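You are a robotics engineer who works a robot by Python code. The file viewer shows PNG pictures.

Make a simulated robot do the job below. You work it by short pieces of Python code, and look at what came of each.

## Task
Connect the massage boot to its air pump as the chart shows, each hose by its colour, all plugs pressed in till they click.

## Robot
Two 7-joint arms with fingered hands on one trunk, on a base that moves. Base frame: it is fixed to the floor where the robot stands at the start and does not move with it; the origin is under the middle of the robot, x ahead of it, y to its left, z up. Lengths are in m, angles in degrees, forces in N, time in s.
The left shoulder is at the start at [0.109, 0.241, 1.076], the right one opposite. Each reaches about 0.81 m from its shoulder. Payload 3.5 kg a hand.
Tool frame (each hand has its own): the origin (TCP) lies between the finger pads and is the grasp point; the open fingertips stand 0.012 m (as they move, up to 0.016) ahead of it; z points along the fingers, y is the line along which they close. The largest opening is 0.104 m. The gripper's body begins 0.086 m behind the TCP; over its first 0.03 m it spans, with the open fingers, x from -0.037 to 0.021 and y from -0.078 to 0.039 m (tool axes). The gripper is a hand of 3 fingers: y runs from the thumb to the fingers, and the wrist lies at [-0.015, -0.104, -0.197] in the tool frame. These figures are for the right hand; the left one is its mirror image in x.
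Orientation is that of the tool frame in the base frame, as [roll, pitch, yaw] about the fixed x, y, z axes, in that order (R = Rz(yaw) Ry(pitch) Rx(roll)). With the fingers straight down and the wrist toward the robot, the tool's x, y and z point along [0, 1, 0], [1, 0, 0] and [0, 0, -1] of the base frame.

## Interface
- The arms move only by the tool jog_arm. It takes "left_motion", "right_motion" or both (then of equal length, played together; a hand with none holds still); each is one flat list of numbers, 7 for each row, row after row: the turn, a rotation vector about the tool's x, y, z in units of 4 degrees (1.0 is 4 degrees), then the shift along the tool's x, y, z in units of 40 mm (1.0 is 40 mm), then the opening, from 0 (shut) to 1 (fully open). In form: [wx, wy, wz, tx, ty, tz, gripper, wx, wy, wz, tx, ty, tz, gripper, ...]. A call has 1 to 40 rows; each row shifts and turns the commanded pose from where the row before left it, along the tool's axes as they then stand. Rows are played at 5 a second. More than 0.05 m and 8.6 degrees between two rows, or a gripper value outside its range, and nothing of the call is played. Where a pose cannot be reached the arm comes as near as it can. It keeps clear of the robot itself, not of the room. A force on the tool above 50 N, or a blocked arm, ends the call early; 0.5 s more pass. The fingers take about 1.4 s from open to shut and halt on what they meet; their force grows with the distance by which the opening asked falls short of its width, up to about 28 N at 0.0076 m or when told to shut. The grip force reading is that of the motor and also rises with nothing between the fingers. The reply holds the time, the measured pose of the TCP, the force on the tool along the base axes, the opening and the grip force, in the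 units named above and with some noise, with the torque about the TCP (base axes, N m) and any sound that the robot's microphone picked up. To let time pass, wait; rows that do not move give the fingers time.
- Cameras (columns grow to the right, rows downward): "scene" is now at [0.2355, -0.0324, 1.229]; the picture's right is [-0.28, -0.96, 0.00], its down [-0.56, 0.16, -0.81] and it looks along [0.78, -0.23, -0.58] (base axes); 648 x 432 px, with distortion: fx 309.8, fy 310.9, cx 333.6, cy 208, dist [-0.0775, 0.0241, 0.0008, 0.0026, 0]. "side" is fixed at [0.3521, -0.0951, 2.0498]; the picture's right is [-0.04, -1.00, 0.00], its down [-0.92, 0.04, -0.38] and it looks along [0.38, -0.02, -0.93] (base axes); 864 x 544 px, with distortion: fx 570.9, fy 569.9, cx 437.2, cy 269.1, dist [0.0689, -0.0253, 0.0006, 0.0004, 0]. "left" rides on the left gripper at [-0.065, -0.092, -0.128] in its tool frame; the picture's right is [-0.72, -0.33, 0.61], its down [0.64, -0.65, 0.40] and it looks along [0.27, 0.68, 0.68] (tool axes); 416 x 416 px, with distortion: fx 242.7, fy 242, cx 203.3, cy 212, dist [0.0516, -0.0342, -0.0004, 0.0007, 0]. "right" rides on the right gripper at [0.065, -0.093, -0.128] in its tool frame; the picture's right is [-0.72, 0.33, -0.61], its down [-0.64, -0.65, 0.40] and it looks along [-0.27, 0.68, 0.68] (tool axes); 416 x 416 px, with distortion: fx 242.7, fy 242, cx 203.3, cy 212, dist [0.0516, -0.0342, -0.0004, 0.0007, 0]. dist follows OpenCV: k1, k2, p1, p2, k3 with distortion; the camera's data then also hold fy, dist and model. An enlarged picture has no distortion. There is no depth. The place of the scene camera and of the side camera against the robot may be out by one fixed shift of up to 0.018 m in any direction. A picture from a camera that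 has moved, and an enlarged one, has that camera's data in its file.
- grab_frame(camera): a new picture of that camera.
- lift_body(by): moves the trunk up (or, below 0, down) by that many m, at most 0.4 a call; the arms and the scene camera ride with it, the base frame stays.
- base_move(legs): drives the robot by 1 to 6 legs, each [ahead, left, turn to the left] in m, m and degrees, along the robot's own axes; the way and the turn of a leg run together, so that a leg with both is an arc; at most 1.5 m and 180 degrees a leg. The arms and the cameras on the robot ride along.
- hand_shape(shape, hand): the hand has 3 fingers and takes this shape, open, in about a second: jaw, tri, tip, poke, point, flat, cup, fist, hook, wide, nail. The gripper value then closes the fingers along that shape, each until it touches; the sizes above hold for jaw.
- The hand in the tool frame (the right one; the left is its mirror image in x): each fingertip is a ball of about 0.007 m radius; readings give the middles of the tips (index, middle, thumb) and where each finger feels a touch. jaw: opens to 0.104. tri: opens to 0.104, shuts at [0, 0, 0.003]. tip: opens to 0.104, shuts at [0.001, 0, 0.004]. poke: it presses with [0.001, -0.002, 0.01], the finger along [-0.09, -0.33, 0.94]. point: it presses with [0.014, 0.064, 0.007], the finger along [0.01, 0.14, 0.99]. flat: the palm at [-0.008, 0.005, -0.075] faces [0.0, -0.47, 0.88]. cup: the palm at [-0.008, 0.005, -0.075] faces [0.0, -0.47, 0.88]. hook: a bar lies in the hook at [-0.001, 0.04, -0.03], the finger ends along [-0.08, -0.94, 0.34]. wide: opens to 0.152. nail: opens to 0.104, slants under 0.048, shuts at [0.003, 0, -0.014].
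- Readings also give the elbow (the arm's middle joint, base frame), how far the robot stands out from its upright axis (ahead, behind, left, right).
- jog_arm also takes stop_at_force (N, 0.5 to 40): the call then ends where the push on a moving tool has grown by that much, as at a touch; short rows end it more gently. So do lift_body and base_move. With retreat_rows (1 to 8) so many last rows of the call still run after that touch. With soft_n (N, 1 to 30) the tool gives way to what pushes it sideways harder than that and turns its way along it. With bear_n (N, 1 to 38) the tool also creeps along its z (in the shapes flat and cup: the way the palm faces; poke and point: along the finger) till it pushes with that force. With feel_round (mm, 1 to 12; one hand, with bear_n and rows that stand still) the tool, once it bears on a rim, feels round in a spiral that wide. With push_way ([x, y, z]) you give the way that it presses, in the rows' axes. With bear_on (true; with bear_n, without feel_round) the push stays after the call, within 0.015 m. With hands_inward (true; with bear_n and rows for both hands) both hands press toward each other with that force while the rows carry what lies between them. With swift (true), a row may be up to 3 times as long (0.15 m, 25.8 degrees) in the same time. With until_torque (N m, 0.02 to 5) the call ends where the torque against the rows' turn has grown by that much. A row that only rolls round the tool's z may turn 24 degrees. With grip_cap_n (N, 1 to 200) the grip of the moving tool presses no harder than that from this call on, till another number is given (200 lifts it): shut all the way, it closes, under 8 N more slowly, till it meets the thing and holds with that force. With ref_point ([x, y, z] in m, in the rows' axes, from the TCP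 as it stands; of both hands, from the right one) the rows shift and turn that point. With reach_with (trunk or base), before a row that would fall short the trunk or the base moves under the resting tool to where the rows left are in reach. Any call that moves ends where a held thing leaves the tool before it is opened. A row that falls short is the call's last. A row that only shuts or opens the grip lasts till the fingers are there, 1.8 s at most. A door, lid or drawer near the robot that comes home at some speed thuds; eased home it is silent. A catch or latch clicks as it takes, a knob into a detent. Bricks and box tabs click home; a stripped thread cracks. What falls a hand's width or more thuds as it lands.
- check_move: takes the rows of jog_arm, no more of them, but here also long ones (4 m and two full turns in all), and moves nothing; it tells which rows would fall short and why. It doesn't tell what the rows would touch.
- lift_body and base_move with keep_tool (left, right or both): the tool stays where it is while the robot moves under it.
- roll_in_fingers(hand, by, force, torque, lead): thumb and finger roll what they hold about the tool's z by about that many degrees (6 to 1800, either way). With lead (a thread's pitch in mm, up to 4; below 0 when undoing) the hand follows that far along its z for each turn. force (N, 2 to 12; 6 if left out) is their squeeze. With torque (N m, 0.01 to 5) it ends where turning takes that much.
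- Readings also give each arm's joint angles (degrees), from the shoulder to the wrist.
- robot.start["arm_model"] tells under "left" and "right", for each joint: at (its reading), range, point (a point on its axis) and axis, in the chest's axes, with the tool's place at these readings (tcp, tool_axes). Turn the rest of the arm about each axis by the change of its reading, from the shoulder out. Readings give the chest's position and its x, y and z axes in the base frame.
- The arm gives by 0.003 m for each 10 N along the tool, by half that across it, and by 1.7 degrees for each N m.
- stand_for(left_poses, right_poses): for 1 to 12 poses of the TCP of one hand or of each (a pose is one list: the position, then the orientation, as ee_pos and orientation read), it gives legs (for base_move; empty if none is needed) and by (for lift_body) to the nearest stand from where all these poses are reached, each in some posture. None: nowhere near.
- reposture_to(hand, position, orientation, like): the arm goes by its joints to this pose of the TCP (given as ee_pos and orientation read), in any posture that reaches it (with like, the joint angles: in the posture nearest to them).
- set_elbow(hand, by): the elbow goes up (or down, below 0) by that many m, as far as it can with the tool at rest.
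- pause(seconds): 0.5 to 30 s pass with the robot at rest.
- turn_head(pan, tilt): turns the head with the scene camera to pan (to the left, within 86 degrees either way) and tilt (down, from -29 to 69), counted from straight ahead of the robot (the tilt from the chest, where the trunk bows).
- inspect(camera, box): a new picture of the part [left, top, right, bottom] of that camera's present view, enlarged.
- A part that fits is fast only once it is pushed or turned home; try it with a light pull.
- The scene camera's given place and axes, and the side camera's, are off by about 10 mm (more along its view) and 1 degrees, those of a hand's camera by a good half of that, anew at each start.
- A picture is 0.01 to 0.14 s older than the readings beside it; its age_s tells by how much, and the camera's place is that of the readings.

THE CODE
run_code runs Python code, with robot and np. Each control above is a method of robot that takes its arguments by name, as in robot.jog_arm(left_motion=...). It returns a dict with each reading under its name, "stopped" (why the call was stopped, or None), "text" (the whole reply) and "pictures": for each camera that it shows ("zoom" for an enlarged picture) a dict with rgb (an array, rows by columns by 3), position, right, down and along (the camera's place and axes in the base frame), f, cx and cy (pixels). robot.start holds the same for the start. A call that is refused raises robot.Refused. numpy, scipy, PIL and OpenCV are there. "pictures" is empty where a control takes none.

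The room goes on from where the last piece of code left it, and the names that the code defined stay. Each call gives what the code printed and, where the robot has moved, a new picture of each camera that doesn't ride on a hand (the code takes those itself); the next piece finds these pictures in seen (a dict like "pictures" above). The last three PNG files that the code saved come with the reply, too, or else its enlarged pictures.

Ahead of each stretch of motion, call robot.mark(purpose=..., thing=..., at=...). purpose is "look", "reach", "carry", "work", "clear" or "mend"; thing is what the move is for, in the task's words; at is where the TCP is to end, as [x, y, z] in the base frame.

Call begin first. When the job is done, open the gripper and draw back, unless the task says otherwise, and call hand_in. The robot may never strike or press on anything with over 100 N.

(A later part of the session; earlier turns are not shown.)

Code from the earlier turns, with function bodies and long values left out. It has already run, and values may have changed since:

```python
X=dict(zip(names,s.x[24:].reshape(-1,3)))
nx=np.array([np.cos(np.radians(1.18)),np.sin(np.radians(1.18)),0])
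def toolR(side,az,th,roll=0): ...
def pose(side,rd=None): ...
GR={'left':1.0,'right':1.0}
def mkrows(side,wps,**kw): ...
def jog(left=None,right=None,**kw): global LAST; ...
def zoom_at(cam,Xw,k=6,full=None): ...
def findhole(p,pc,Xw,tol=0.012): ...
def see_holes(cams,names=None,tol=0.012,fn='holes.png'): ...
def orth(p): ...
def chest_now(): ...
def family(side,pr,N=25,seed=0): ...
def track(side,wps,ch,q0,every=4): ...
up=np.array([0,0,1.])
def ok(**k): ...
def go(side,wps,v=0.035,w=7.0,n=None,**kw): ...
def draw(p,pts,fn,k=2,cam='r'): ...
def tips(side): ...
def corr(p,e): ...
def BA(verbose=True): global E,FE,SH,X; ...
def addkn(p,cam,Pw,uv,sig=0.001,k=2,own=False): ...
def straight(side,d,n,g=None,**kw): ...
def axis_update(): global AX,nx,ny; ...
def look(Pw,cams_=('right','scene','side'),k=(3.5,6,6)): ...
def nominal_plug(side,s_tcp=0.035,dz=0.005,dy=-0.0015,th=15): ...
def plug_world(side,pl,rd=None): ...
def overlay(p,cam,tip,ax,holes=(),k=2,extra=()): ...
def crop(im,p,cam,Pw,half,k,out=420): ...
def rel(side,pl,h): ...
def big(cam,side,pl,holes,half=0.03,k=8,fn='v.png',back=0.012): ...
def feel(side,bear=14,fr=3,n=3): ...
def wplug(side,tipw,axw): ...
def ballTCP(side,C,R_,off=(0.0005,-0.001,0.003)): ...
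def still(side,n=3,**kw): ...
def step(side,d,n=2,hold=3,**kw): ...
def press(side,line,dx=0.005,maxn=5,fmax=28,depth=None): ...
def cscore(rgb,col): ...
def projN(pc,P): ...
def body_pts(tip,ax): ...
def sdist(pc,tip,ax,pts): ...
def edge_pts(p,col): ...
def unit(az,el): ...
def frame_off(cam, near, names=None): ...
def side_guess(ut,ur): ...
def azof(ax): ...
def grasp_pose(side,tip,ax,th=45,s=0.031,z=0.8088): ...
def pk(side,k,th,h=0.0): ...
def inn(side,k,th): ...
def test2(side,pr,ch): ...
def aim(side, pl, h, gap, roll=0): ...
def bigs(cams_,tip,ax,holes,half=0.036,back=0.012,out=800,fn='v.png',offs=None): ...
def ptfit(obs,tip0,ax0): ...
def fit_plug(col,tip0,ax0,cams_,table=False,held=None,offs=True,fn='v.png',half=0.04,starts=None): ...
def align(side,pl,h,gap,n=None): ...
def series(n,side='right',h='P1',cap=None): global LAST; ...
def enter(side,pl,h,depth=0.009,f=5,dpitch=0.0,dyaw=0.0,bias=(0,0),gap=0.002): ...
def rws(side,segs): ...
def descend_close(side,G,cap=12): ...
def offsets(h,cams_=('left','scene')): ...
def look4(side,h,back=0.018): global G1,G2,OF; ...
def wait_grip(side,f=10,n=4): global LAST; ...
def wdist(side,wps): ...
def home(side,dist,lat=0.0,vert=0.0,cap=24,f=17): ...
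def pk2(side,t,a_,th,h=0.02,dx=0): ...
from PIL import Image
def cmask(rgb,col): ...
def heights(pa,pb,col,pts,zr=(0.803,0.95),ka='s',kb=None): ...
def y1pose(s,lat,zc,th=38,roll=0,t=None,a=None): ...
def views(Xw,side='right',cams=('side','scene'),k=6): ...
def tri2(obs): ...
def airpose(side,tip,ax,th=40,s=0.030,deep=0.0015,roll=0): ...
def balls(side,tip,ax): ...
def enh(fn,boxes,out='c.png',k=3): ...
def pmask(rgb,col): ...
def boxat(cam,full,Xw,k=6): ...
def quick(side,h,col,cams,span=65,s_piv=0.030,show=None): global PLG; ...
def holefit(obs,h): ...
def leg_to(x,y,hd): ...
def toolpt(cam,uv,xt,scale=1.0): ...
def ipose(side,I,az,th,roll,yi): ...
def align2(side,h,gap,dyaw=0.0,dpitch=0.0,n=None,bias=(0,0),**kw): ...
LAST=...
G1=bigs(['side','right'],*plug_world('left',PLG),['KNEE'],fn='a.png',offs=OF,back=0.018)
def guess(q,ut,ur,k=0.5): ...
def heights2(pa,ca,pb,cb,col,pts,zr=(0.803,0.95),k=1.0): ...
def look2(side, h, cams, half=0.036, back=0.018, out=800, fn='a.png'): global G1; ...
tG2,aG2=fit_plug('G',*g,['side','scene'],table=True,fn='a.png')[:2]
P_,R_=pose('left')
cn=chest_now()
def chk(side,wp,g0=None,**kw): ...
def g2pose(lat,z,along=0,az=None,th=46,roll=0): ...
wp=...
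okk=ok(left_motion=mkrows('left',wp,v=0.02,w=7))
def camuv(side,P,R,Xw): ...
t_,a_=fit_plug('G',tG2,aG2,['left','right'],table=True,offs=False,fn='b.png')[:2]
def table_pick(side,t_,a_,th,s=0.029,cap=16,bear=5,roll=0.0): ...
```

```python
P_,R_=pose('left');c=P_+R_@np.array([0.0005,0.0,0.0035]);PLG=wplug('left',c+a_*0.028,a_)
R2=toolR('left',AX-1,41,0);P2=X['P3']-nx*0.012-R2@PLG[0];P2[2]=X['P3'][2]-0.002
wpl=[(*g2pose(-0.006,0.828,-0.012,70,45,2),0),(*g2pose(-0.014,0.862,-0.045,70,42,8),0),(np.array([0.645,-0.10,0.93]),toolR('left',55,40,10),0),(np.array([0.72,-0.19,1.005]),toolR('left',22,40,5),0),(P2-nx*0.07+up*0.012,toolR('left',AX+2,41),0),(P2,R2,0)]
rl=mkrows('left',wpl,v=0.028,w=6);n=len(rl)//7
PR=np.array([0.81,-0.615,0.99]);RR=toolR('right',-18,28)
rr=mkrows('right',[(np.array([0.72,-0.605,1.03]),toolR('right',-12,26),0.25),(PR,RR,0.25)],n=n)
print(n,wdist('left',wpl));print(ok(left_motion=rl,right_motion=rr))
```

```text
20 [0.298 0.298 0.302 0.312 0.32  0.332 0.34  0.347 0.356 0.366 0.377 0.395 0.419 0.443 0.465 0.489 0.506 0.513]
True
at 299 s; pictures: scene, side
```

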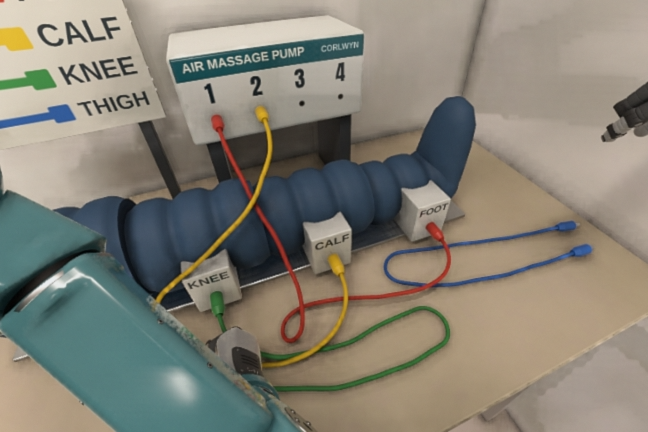

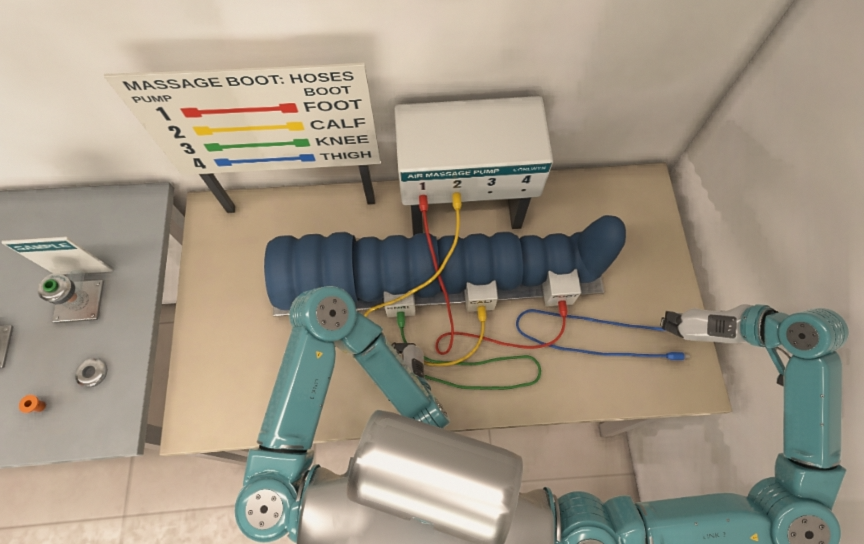

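```python
robot.mark(purpose='carry',thing='green plug to pump socket 3',at=[float(x) for x in P2])
r=jog(left=rl,right=rr,grip_cap_n=17);rel('left',PLG,'P3')
BOX={cam:boxat(cam,robot.grab_frame(camera=cam)['pictures'][cam],X['P3']-nx*0.02) for cam in ('side','right','scene')}
OF={'right':frame_off('right',X['P3'],['P4'])}
look2('left','P3',('side','right'))
```

```text
t 303.5 stopped: None
  left [0.8934, -0.2504, 1.0041] [179.8, -40.6, 0.2] F [-0.4, 0.1, 1.0] T [0.02, -0.04, -0.03] w 0.0047 gf 7.6
    q [117.2, 5.7, -93.3, 67.4, 78.8, -44.7, -24.6] el [0.6541, 0.1056, 1.1418] tips [[0.0004, 0.0131, 0.0051], [0.0076, -0.0021, -0.0593], [-0.0032, -0.0139, 0.0041]]
  right [0.811, -0.6159, 0.9914] [179.8, 27.9, 162.2] F [0.4, -0.6, -0.8] T [-0.03, 0.01, -0.01] w 0.0235 gf 0.1
    q [119.2, 54.7, -97.2, 46.6, 130.9, -74.7, -100.4] el [0.4502, -0.5831, 1.1239] tips [[-0.0005, 0.0202, 0.004], [-0.0093, -0.0035, -0.0469], [-0.0006, -0.0211, 0.0036]]
  >> left_touch: [[-0.0005, 0.0088, 0.0045], -, [-0.0023, -0.0088, 0.0047]]
  >> left joints allow a turn about the tool's z of: [40.0, -120.0]
  >> right joints allow a turn about the tool's z of: [50.0, -20.0]
tip rel hole mm (in,left,up) [-11.   -0.9 -11.6] yaw,pitch -1.2 -5.4
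right frame offset mm [-0.6  0.9] n 1 spread [0. 0.]
at 304 s; pictures: scene, side, a.png
```

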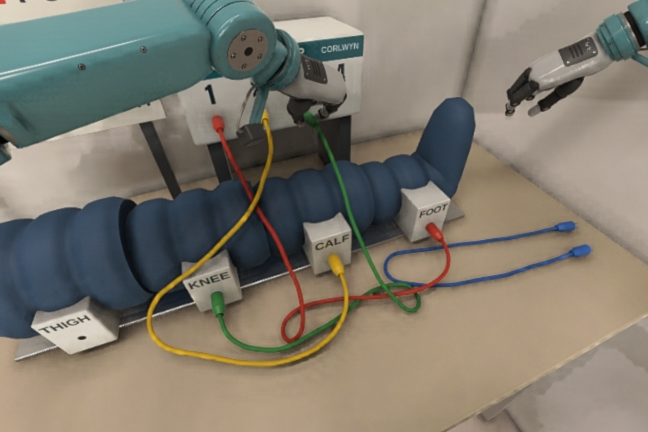

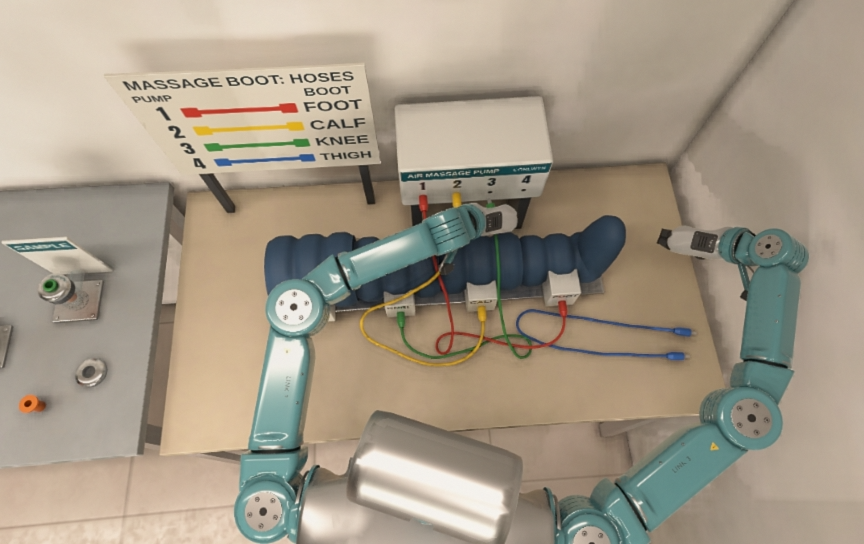

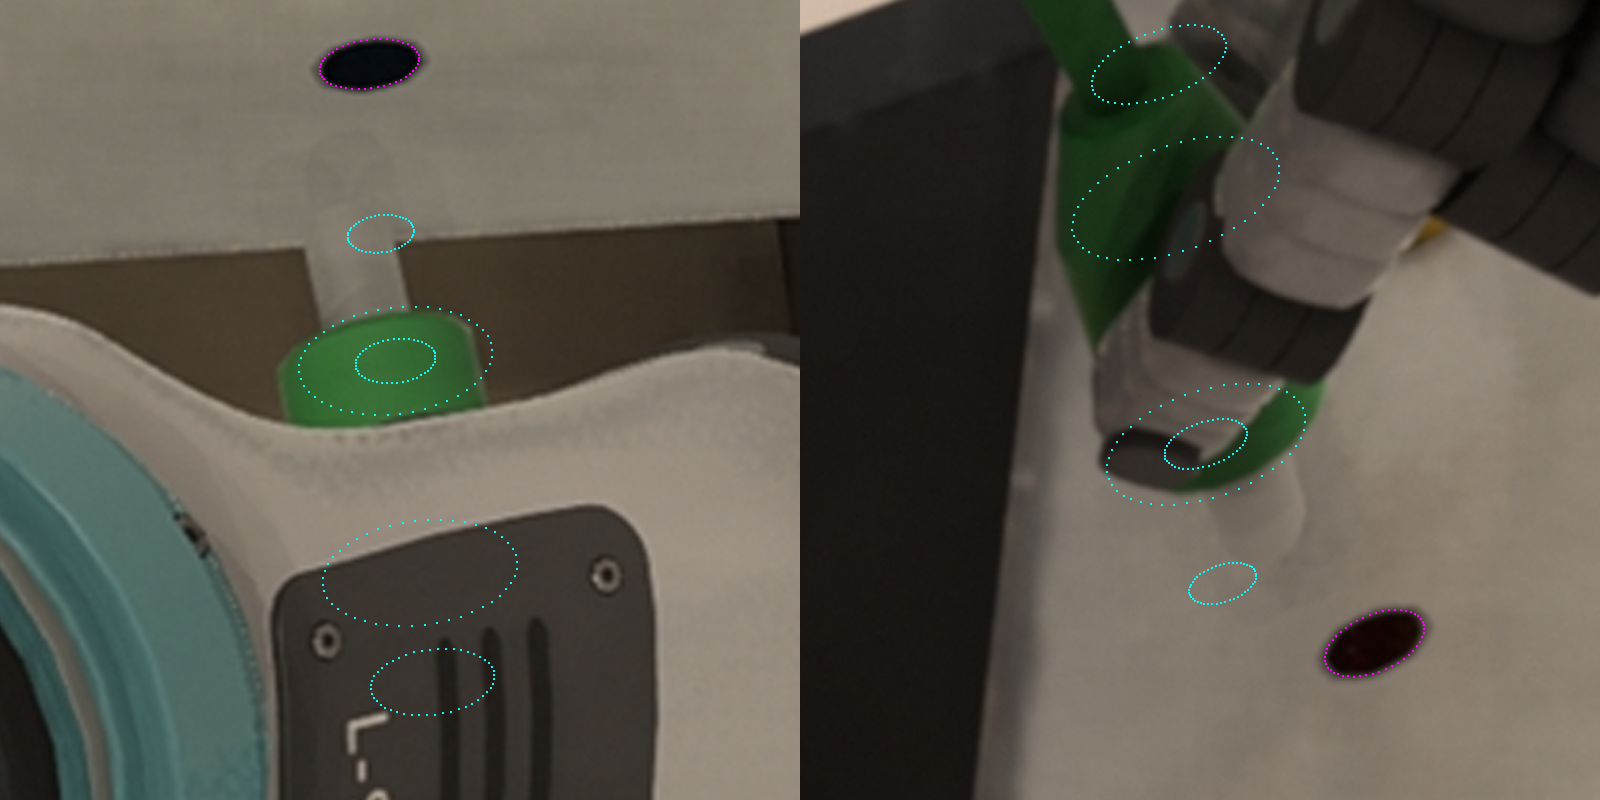

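View /tmp/a.png

```text
The path /tmp/a.png does not exist. Please provide a valid path.
```

```python
import os;print(os.getcwd())
obs=[(G1['side'],0,(345,216)),(G1['side'],.0138,(377,357)),(G1['right'],0,(1270,540)),(G1['right'],.0138,(1225,425)),(G1['right'],.048,(1125,90))]
t_,a_=ptfit(obs,*plug_world('left',PLG));PLG=wplug('left',t_,a_);d=rel('left',PLG,'P3')
Image.open('a.png').save('b.png')
```

```text
/workdir/runs/start0
res mm [-0.   0.2  0.  -0.2 -0.2  0.2  0.3 -0.3 -0.1  0.1]
tip rel hole mm (in,left,up) [-11.3   2.8  -7.7] yaw,pitch 6.3 2.6
at 304 s; pictures: b.png
```

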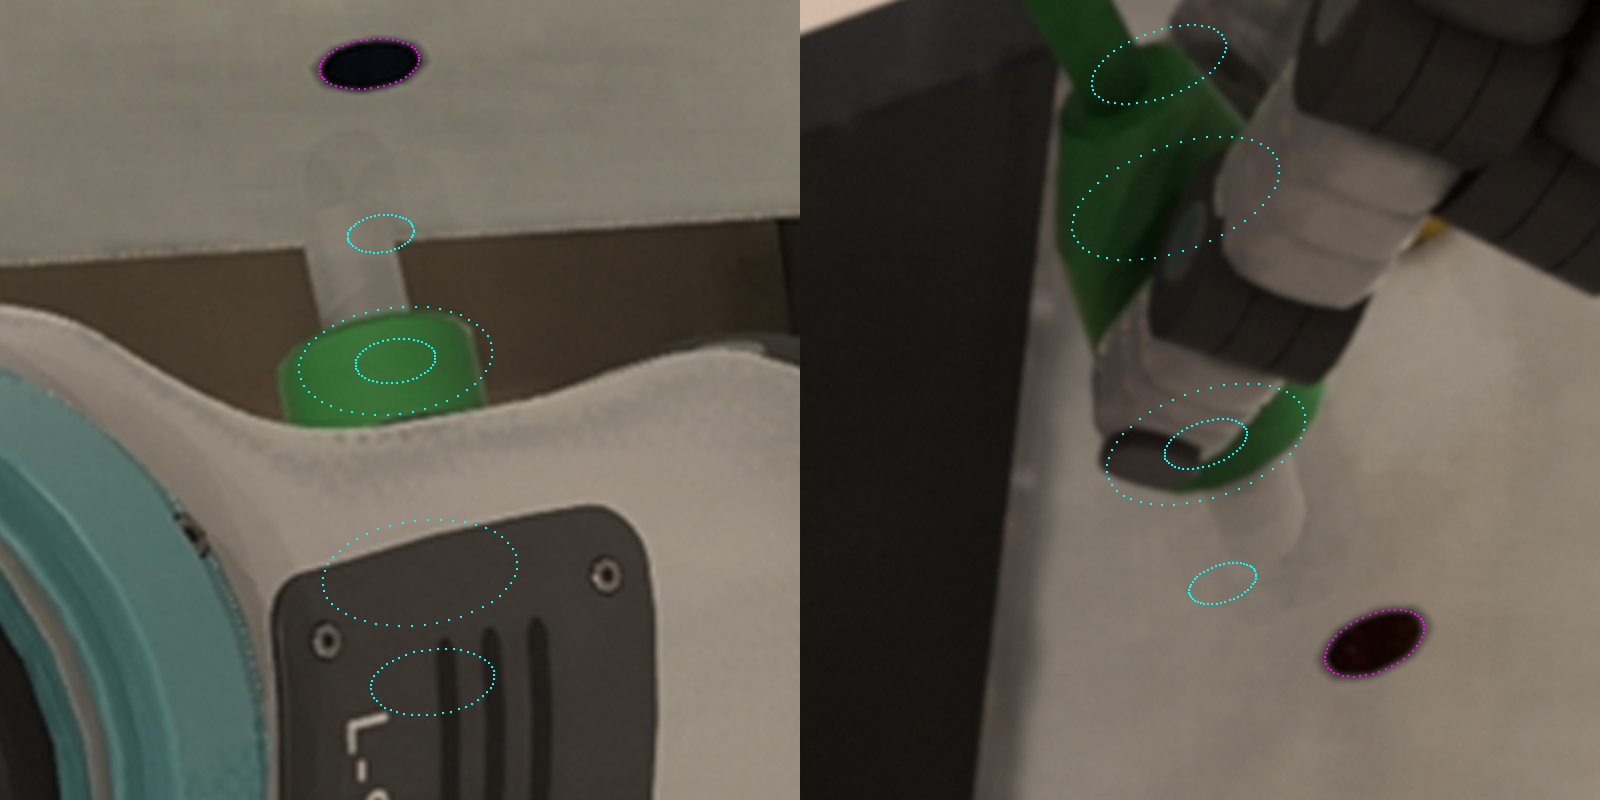

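```python
mv=nx*(-0.003-d[0])-ny*d[1]-up*d[2]
robot.mark(purpose='carry',thing='green plug to pump socket 3',at=[float(v) for v in pose('left')[0]+mv])
r=jog(left=rws('left',[(mv*.7,1),(mv*.3,1),(nx*0,1)]))
look2('left','P3',('side','right'));d=rel('left',PLG,'P3')
```

```text
t 304.4 stopped: None
  left [0.9015, -0.2532, 1.0113] [179.8, -40.7, 0.3] F [-0.1, -0.3, 0.0] T [0.02, -0.02, 0.01] w 0.0046 gf 7.6
    q [117.1, 4.1, -92.1, 63.3, 81.0, -45.3, -28.4] el [0.6527, 0.0961, 1.1462] tips [[0.0004, 0.0131, 0.0051], [0.0076, -0.0021, -0.0593], [-0.0005, -0.0145, 0.0033]]
  >> left_touch: [[-0.001, 0.0085, 0.0049], -, [-0.0008, -0.0089, 0.0041]]
  >> left joints allow a turn about the tool's z of: [30.0, -120.0]
tip rel hole mm (in,left,up) [-3.3 -0.1 -0.4] yaw,pitch 6.4 2.7
at 305 s; pictures: scene, side, a.png
```

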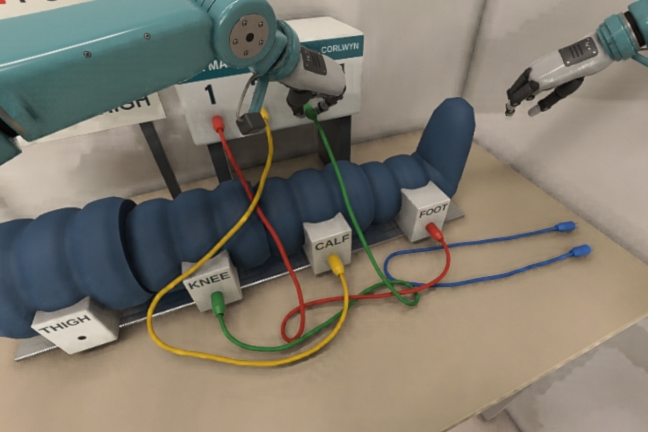

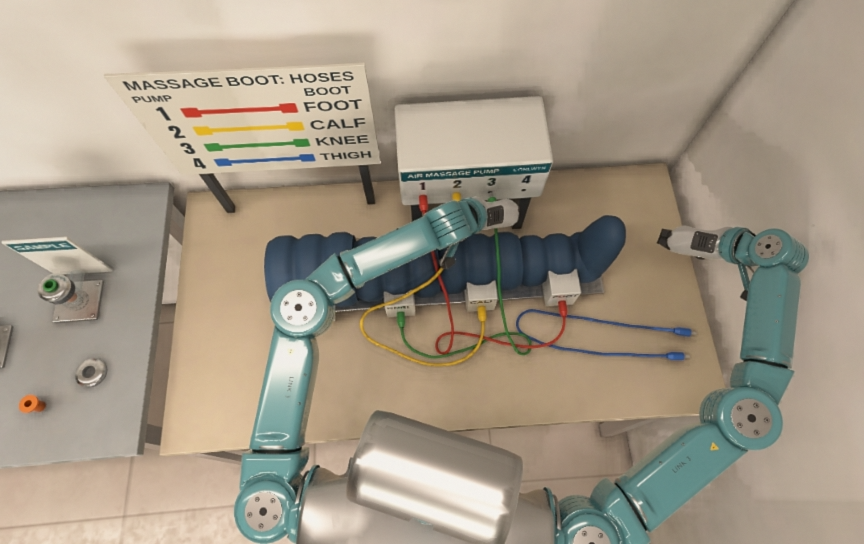

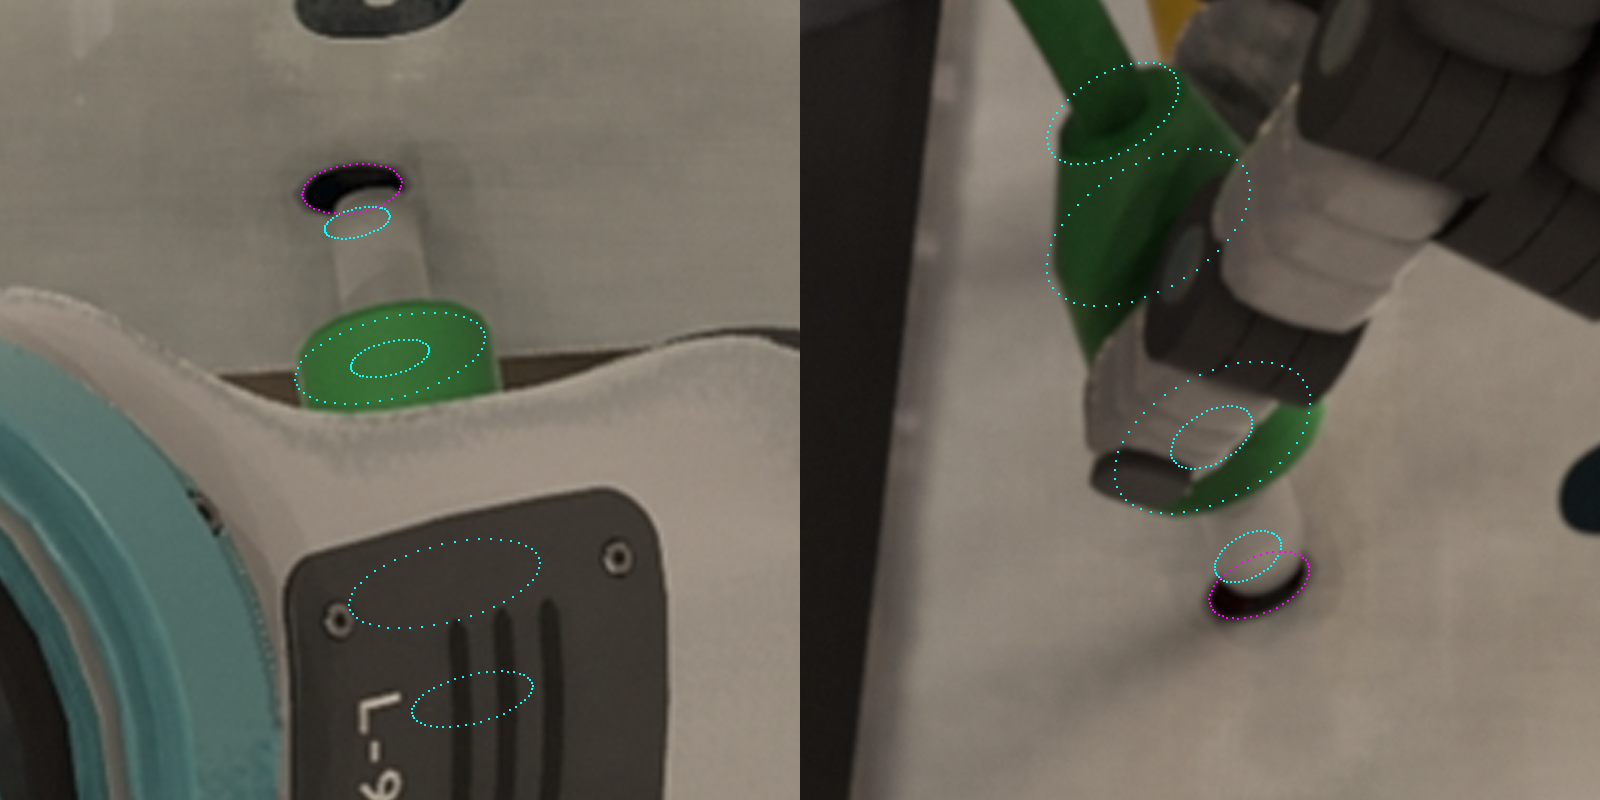

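```python
obs=[(G1['side'],0,(371,207)),(G1['side'],.0138,(393,349)),(G1['right'],0,(1266,567)),(G1['right'],.0138,(1227,448)),(G1['right'],.048,(1120,110))]
t_,a_=ptfit(obs,*plug_world('left',PLG));PLG=wplug('left',t_,a_);d=rel('left',PLG,'P3')
```

```text
res mm [-0.  -0.   0.2 -0.4 -0.1  0.  -0.1 -0.4 -0.1 -0. ]
tip rel hole mm (in,left,up) [-2.5 -1.3  1. ] yaw,pitch 3.4 4.0
at 305 s; pictures: none, as the robot has not moved
```

```python
robot.mark(purpose='work',thing='press green plug into pump socket 3',at=[float(v) for v in pose('left')[0]+nx*(0.0138-d[0])])
r=jog(left=rws('left',[(nx*0.0008-ny*d[1]-up*d[2]*0.8,1),(nx*(0.0035-d[0]-0.0008),3),(nx*0,1)]),stop_at_force=4)
look2('left','P3',('side','right'));d=rel('left',PLG,'P3')
```

```text
t 306.0 stopped: stopped in row 5 (left hand): the force on the tool changed by as much as was asked; the commanded pose now lies on the row's line, as far along as the tool got
  left [0.9053, -0.2522, 1.0135] [179.8, -40.8, 0.3] F [0.1, 0.0, -1.4] T [-0.02, -0.02, 0.05] w 0.0054 gf 12.3
    q [116.9, 3.9, -91.8, 62.5, 81.3, -45.4, -29.3] el [0.6524, 0.0976, 1.1415] tips [[-0.0027, 0.0121, 0.0052], [0.0076, -0.0021, -0.0593], [0.0028, -0.0144, 0.004]]
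  >> left_touch: [[-0.0021, 0.0079, 0.0049], -, [0.0023, -0.0084, 0.0032]]
  >> left joints allow a turn about the tool's z of: [30.0, -120.0]
  >> stopped in row 5 (left hand): the force on the tool changed by as much as was asked; the commanded pose now lies on the row's line, as far along as the tool got
tip rel hole mm (in,left,up) [ 1.3 -0.4  3.3] yaw,pitch 3.4 4.1
at 306 s; pictures: scene, side, a.png
```

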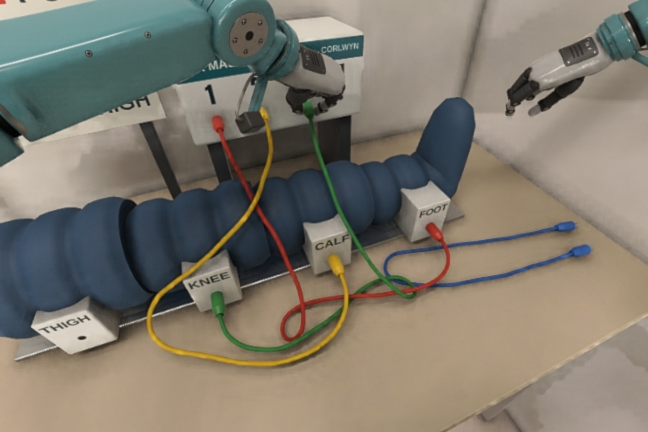

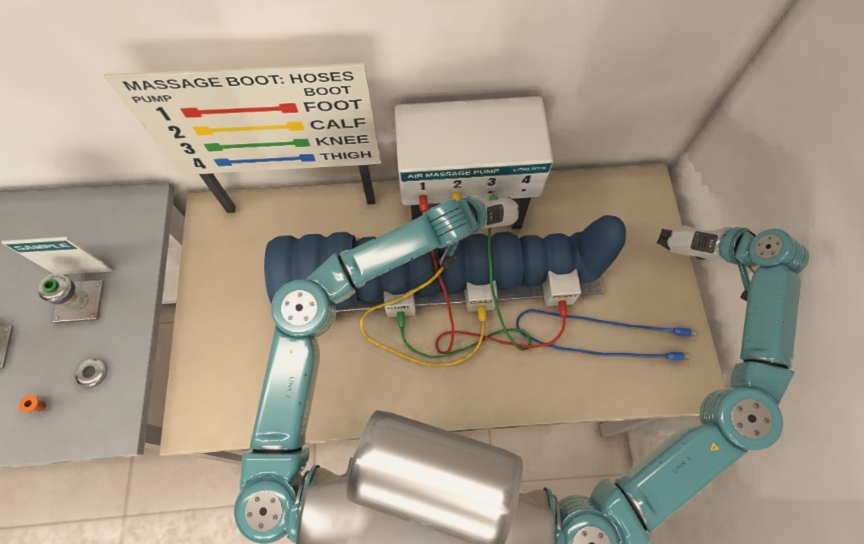

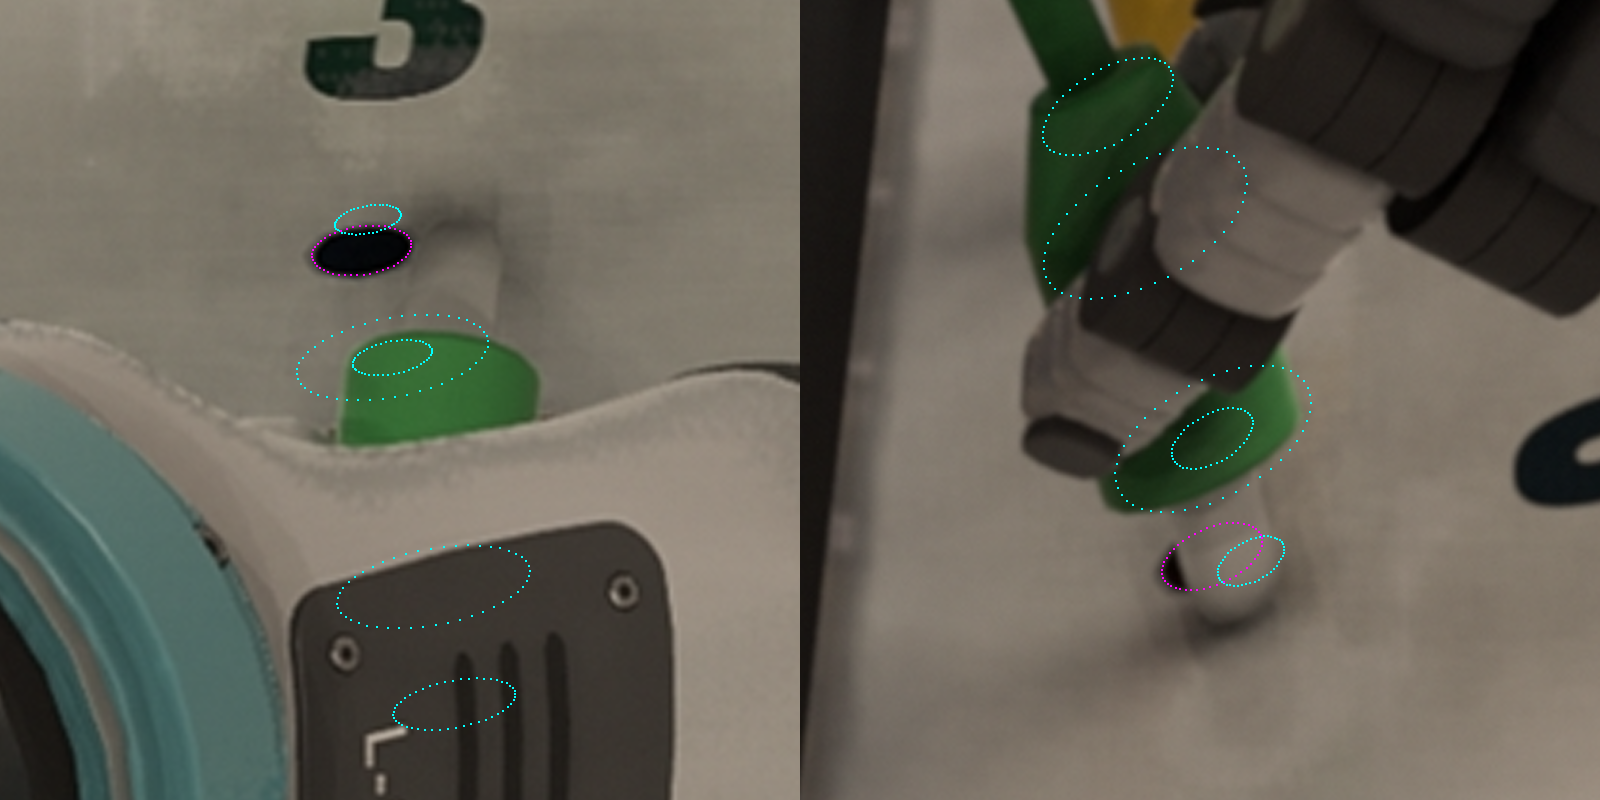

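```python
obs=[(G1['side'],0,(462,242)),(G1['side'],.0138,(442,373)),(G1['right'],0,(1233,594)),(G1['right'],.0138,(1202,445)),(G1['right'],.048,(1088,75))]
t_,a_=ptfit(obs,*plug_world('left',PLG));PLG=wplug('left',t_,a_);d=rel('left',PLG,'P3');print(PLG)
print(pose('left')[0], LAST['text'])
```

```text
res mm [-0.4 -0.3  0.3  0.5  0.5  0.1 -0.4  0.6  0.  -0.4]
tip rel hole mm (in,left,up) [-1.  -8.3  2.8] yaw,pitch -10.4 5.2
(array([0.0218, 0.0055, 0.0187]), array([0.8029, 0.1645, 0.5729]))
[ 0.9053 -0.2522  1.0135] clock: 306.0
left_ee_pos: [0.9053, -0.2522, 1.0135]
left_orientation: [179.8, -40.8, 0.3]
left_contact_force: [0.1, 0.0, -1.4]
left_ft_torque: [-0.02, -0.02, 0.05]
left_grip_width: 0.0054
left_grasp_force: 12.3
left_shape: tip
left_fingertips: [[-0.0027, 0.0121, 0.0052], [0.0076, -0.0021, -0.0593], [0.0028, -0.0144, 0.004]]
left_touch: [[-0.0021, 0.0079, 0.0049], -, [0.0023, -0.0084, 0.0032]]
left_joint angles: [116.9, 3.9, -91.8, 62.5, 81.3, -45.4, -29.3]
left_elbow: [0.6524, 0.0976, 1.1415]
right_ee_pos: [0.8105, -0.6161, 0.9916]
right_orientation: [179.8, 27.9, 162.2]
right_contact_force: [0.8, 0.6, 0.0]
right_ft_torque: [0.01, 0.01, 0.0]
right_grip_width: 0.0235
right_grasp_force: 0.0
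right_shape: tip
right_fingertips: [[-0.0005, 0.0202, 0.004], [-0.0093, -0.0035, -0.0469], [-0.0006, -0.0211, 0.0036]]
right_joint angles: [119.3, 54.9, -97.2, 46.8, 130.9, -74.7, -100.3]
right_elbow: [0.4503, -0.5848, 1.1235]
left joints allow a turn about the tool's z of: [30.0, -120.0]
trunk travel left (down, up): [-0.176, 0.578]
robot x, y, heading: [0.2203, -0.0758, -8.0]
stands out: [0.718, 0.24, 0.301, 0.597]
chest position: [0.3065, -0.0892, 1.0805]
chest axes: [[0.959, -0.1375, -0.248], [0.1419, 0.9899, 0.0], [0.2455, -0.0352, 0.9688]]
head pan, tilt: [-12.0, 42.0]
stopped in row 5 (left hand): the force on the tool changed by as much as was asked; the commanded pose now lies on the row's line, as far along as the tool got
at 306 s; pictures: none, as the robot has not moved
```

```python
P_,R_=pose('left');tip,ax=plug_world('left',PLG)
from scipy.spatial.transform import Rotation as Rot
Rz=Rot.from_euler('z',5,degrees=True).as_matrix()
Rn=Rz@R_;tgt=X['P3']-nx*0.0035
Pn=tgt-Rn@PLG[0]
print(Pn,Pn-P_)
print(chk('left',[(P_-nx*0.0025,R_,0),(Pn,Rn,0)],0))
print(chk('left',[(P_-nx*0.0025,R_,0),(Pn,Rn,0),(Pn+nx*0.028,Rn,0)],0))
```

```text
[ 0.9023 -0.2465  1.0107] [-0.003   0.0057 -0.0028]
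1 0.521 every row is in reach
None
4 0.524 every row is in reach
None
at 308 s; pictures: scene, side
```

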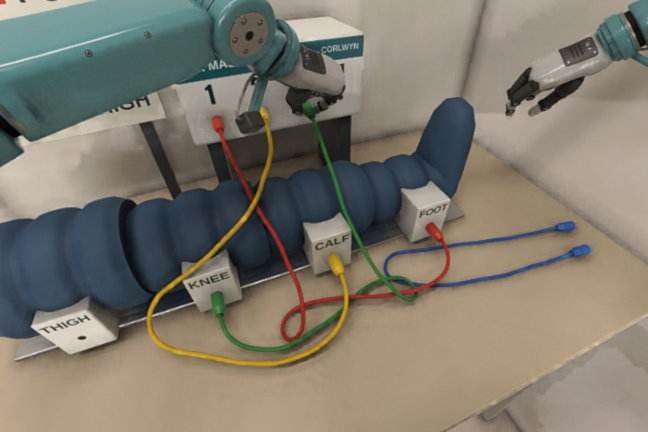

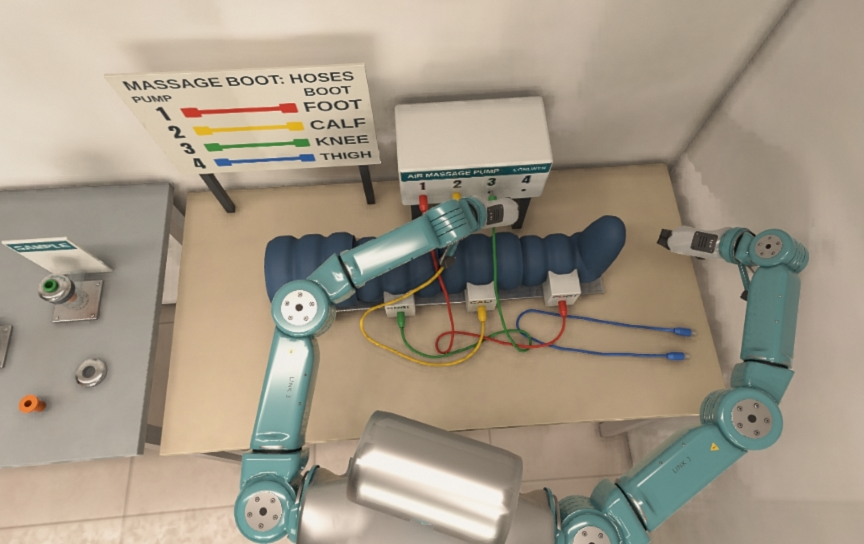

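```python
look2('left','P3',('side','right'))
```

```text
at 308 s; pictures: a.png
```

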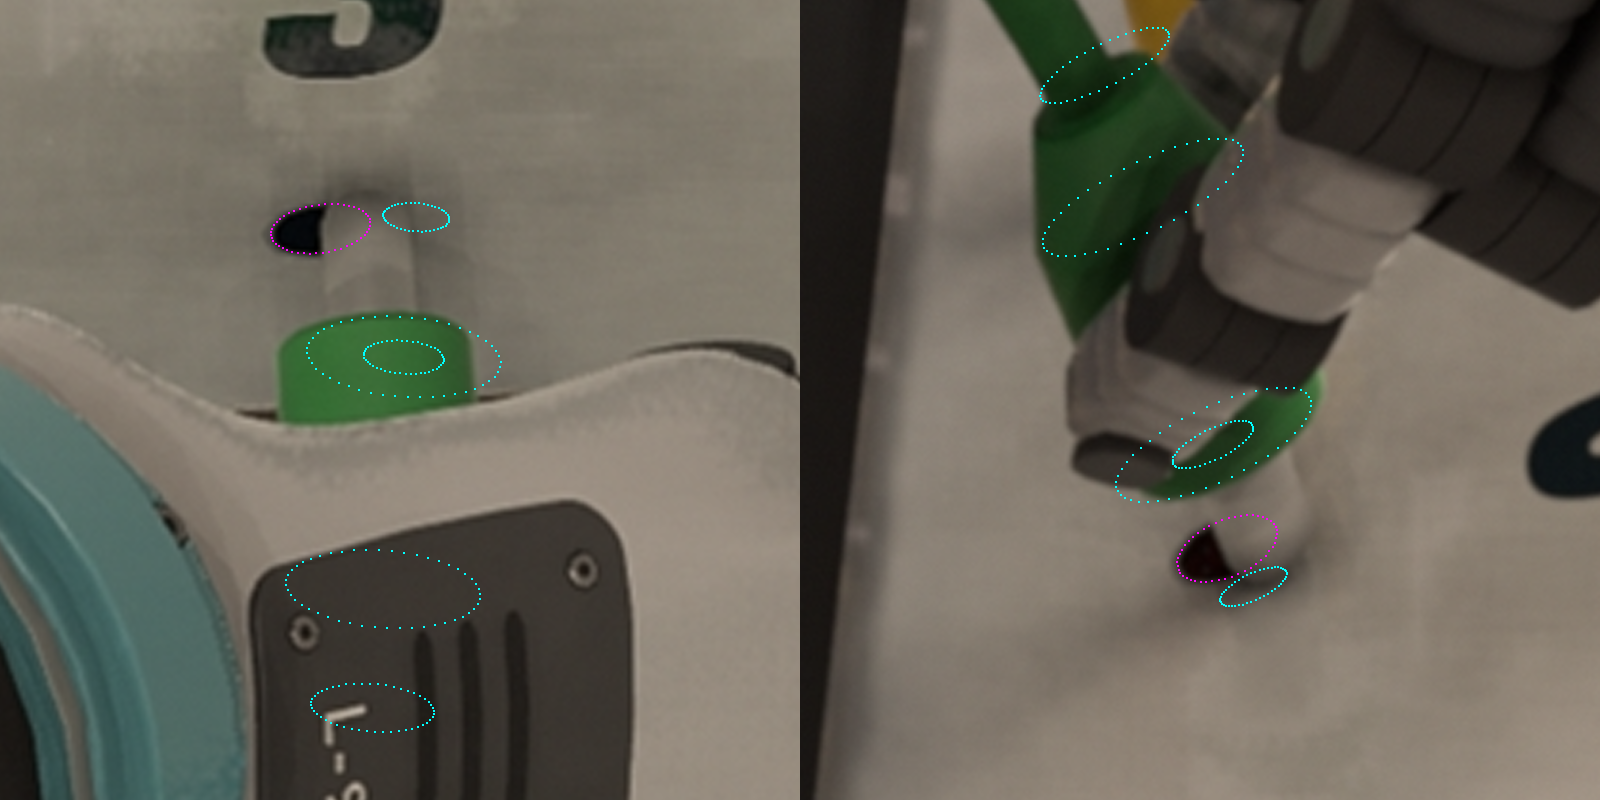

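```python
obs=[(G1['side'],0,(366,214)),(G1['side'],.0138,(375,356)),(G1['right'],0,(1267,549)),(G1['right'],.0138,(1222,430)),(G1['right'],.048,(1098,95))]
t_,a_=ptfit(obs,*plug_world('left',PLG));PLG=wplug('left',t_,a_);d=rel('left',PLG,'P3');print(PLG)
```

```text
res mm [-0.4 -0.1  0.4 -0.1  0.   0.2 -0.1 -0.2 -0.1 -0.1]
tip rel hole mm (in,left,up) [-0.8 -3.3  3.9] yaw,pitch 1.0 6.8
(array([0.0226, 0.0005, 0.018 ]), array([ 0.8292, -0.0359,  0.5578]))
at 308 s; pictures: none, as the robot has not moved
```

```python
robot.mark(purpose='mend',thing='green plug: centre the pin on pump socket 3',at=[float(v) for v in pose('left')[0]-nx*0.0015-ny*d[1]-up*d[2]])
r=jog(left=rws('left',[(-nx*0.0018-ny*d[1]*.3-up*d[2]*.3,1),(-ny*d[1]*.6-up*d[2]*.7,1),(nx*0,2)]))
look2('left','P3',('side','right'));d=rel('left',PLG,'P3')
```

```text
t 308.6 stopped: None
  left [0.9016, -0.2488, 1.0088] [179.8, -40.7, 0.3] F [-0.9, -0.7, -0.2] T [-0.01, -0.03, -0.01] w 0.0055 gf 7.1
    q [116.8, 5.0, -92.1, 64.4, 80.3, -45.1, -28.0] el [0.6553, 0.1013, 1.1383] tips [[0.0007, 0.0134, 0.0052], [0.0076, -0.0021, -0.0593], [0.0009, -0.0142, 0.0047]]
  >> left_mean force: [-0.32, -0.13, -0.34]
  >> left_touch: [[0.0002, 0.0093, 0.0046], -, [0.0009, -0.0098, 0.0042]]
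  >> right_mean force: [-0.14, 0.51, -0.19]
  >> left joints allow a turn about the tool's z of: [30.0, -120.0]
tip rel hole mm (in,left,up) [-4.4  0.2 -0.9] yaw,pitch 1.0 6.7
at 309 s; pictures: scene, side, a.png
```

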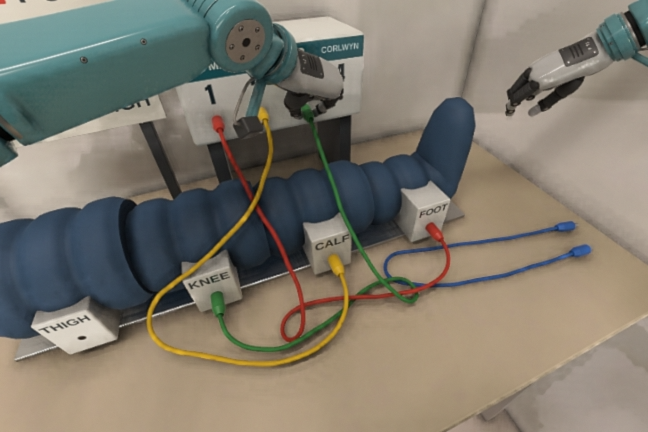

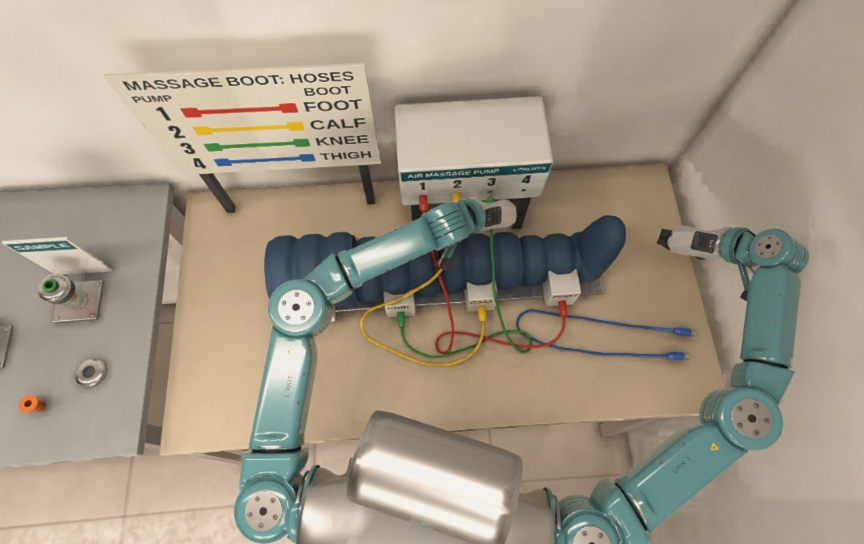

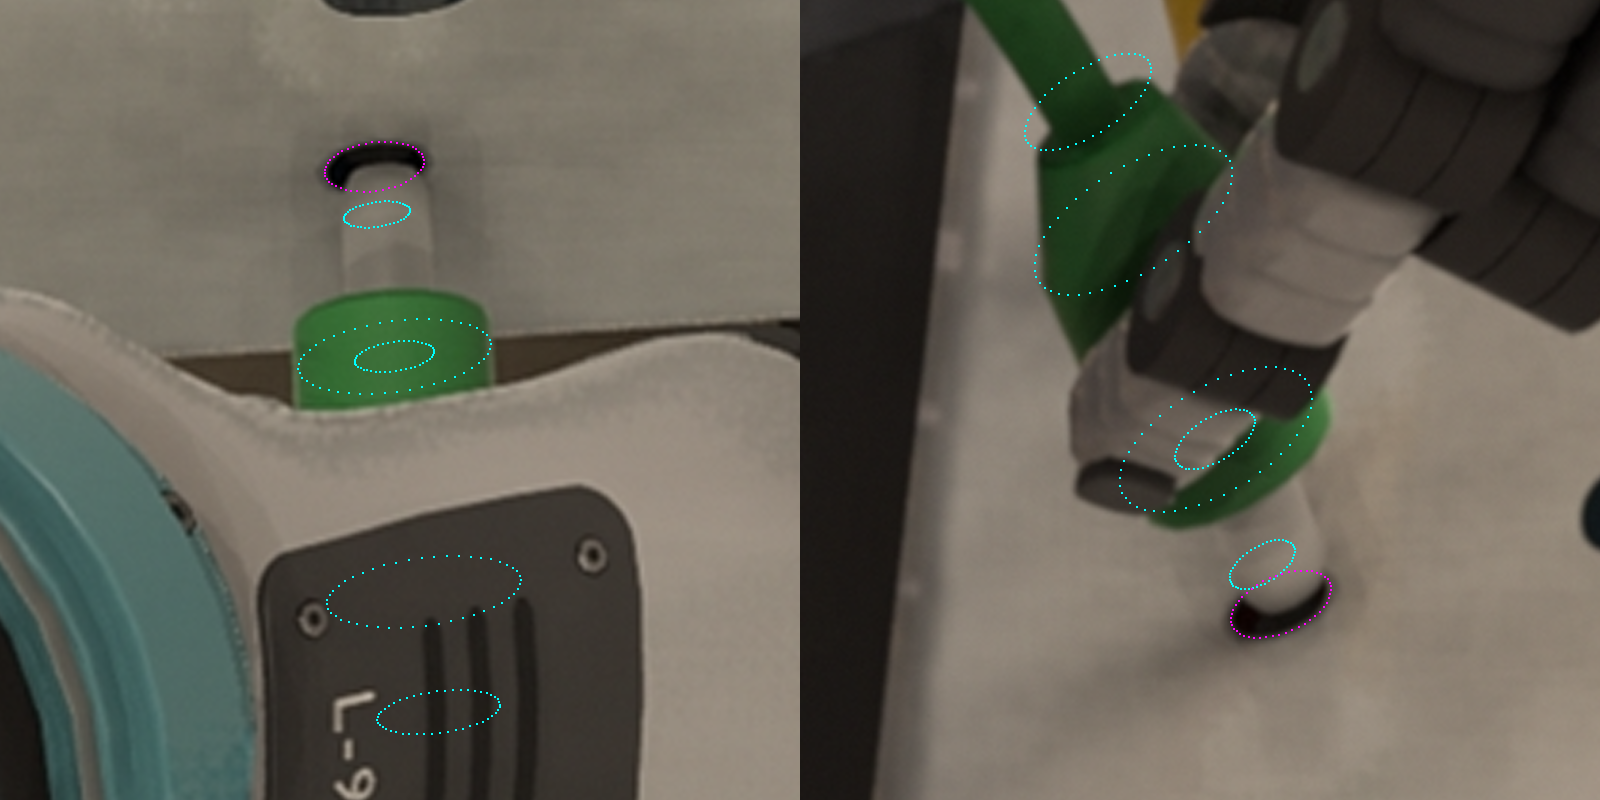

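```python
obs=[(G1['side'],0,(384,177)),(G1['side'],.0138,(392,325)),(G1['right'],0,(1289,587)),(G1['right'],.0138,(1238,460)),(G1['right'],.048,(1098,122))]
t_,a_=ptfit(obs,*plug_world('left',PLG));PLG=wplug('left',t_,a_);d=rel('left',PLG,'P3');print(PLG)
```

```text
res mm [-0.1  0.1  0.1 -0.2  0.  -0.  -0.1  0.  -0.  -0.1]
tip rel hole mm (in,left,up) [-1.9 -0.5  1.1] yaw,pitch -1.8 9.0
(array([0.0259, 0.0011, 0.0182]), array([0.8507, 0.0131, 0.5255]))
at 309 s; pictures: none, as the robot has not moved
```

```python
robot.mark(purpose='work',thing='press green plug into pump socket 3',at=[float(v) for v in pose('left')[0]+nx*(0.0138-d[0])])
r=jog(left=rws('left',[(nx*0.0003-ny*d[1]-up*(d[2]+0.0002),1),(nx*0.0005,1),(nx*(0.003-d[0]-0.0008),3),(nx*0,1)]),stop_at_force=5)
look2('left','P3',('side','right'));d=rel('left',PLG,'P3')
```

```text
t 310.2 stopped: None
  left [0.9074, -0.2486, 1.0072] [179.9, -40.7, 0.2] F [-0.9, -0.3, -0.7] T [0.02, 0.0, -0.05] w 0.006 gf 7.7
    q [116.2, 4.4, -91.7, 62.5, 81.1, -44.9, -29.9] el [0.6566, 0.095, 1.1363] tips [[-0.0009, 0.0108, 0.0029], [0.0076, -0.0021, -0.0593], [0.0023, -0.0132, 0.0035]]
  >> left_touch: [[0.0004, 0.0062, 0.0044], -, [0.0008, -0.0106, 0.0028]]
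  >> left joints allow a turn about the tool's z of: [30.0, -120.0]
tip rel hole mm (in,left,up) [ 3.9 -0.5 -0.5] yaw,pitch -1.8 9.0
at 310 s; pictures: scene, side, a.png
```

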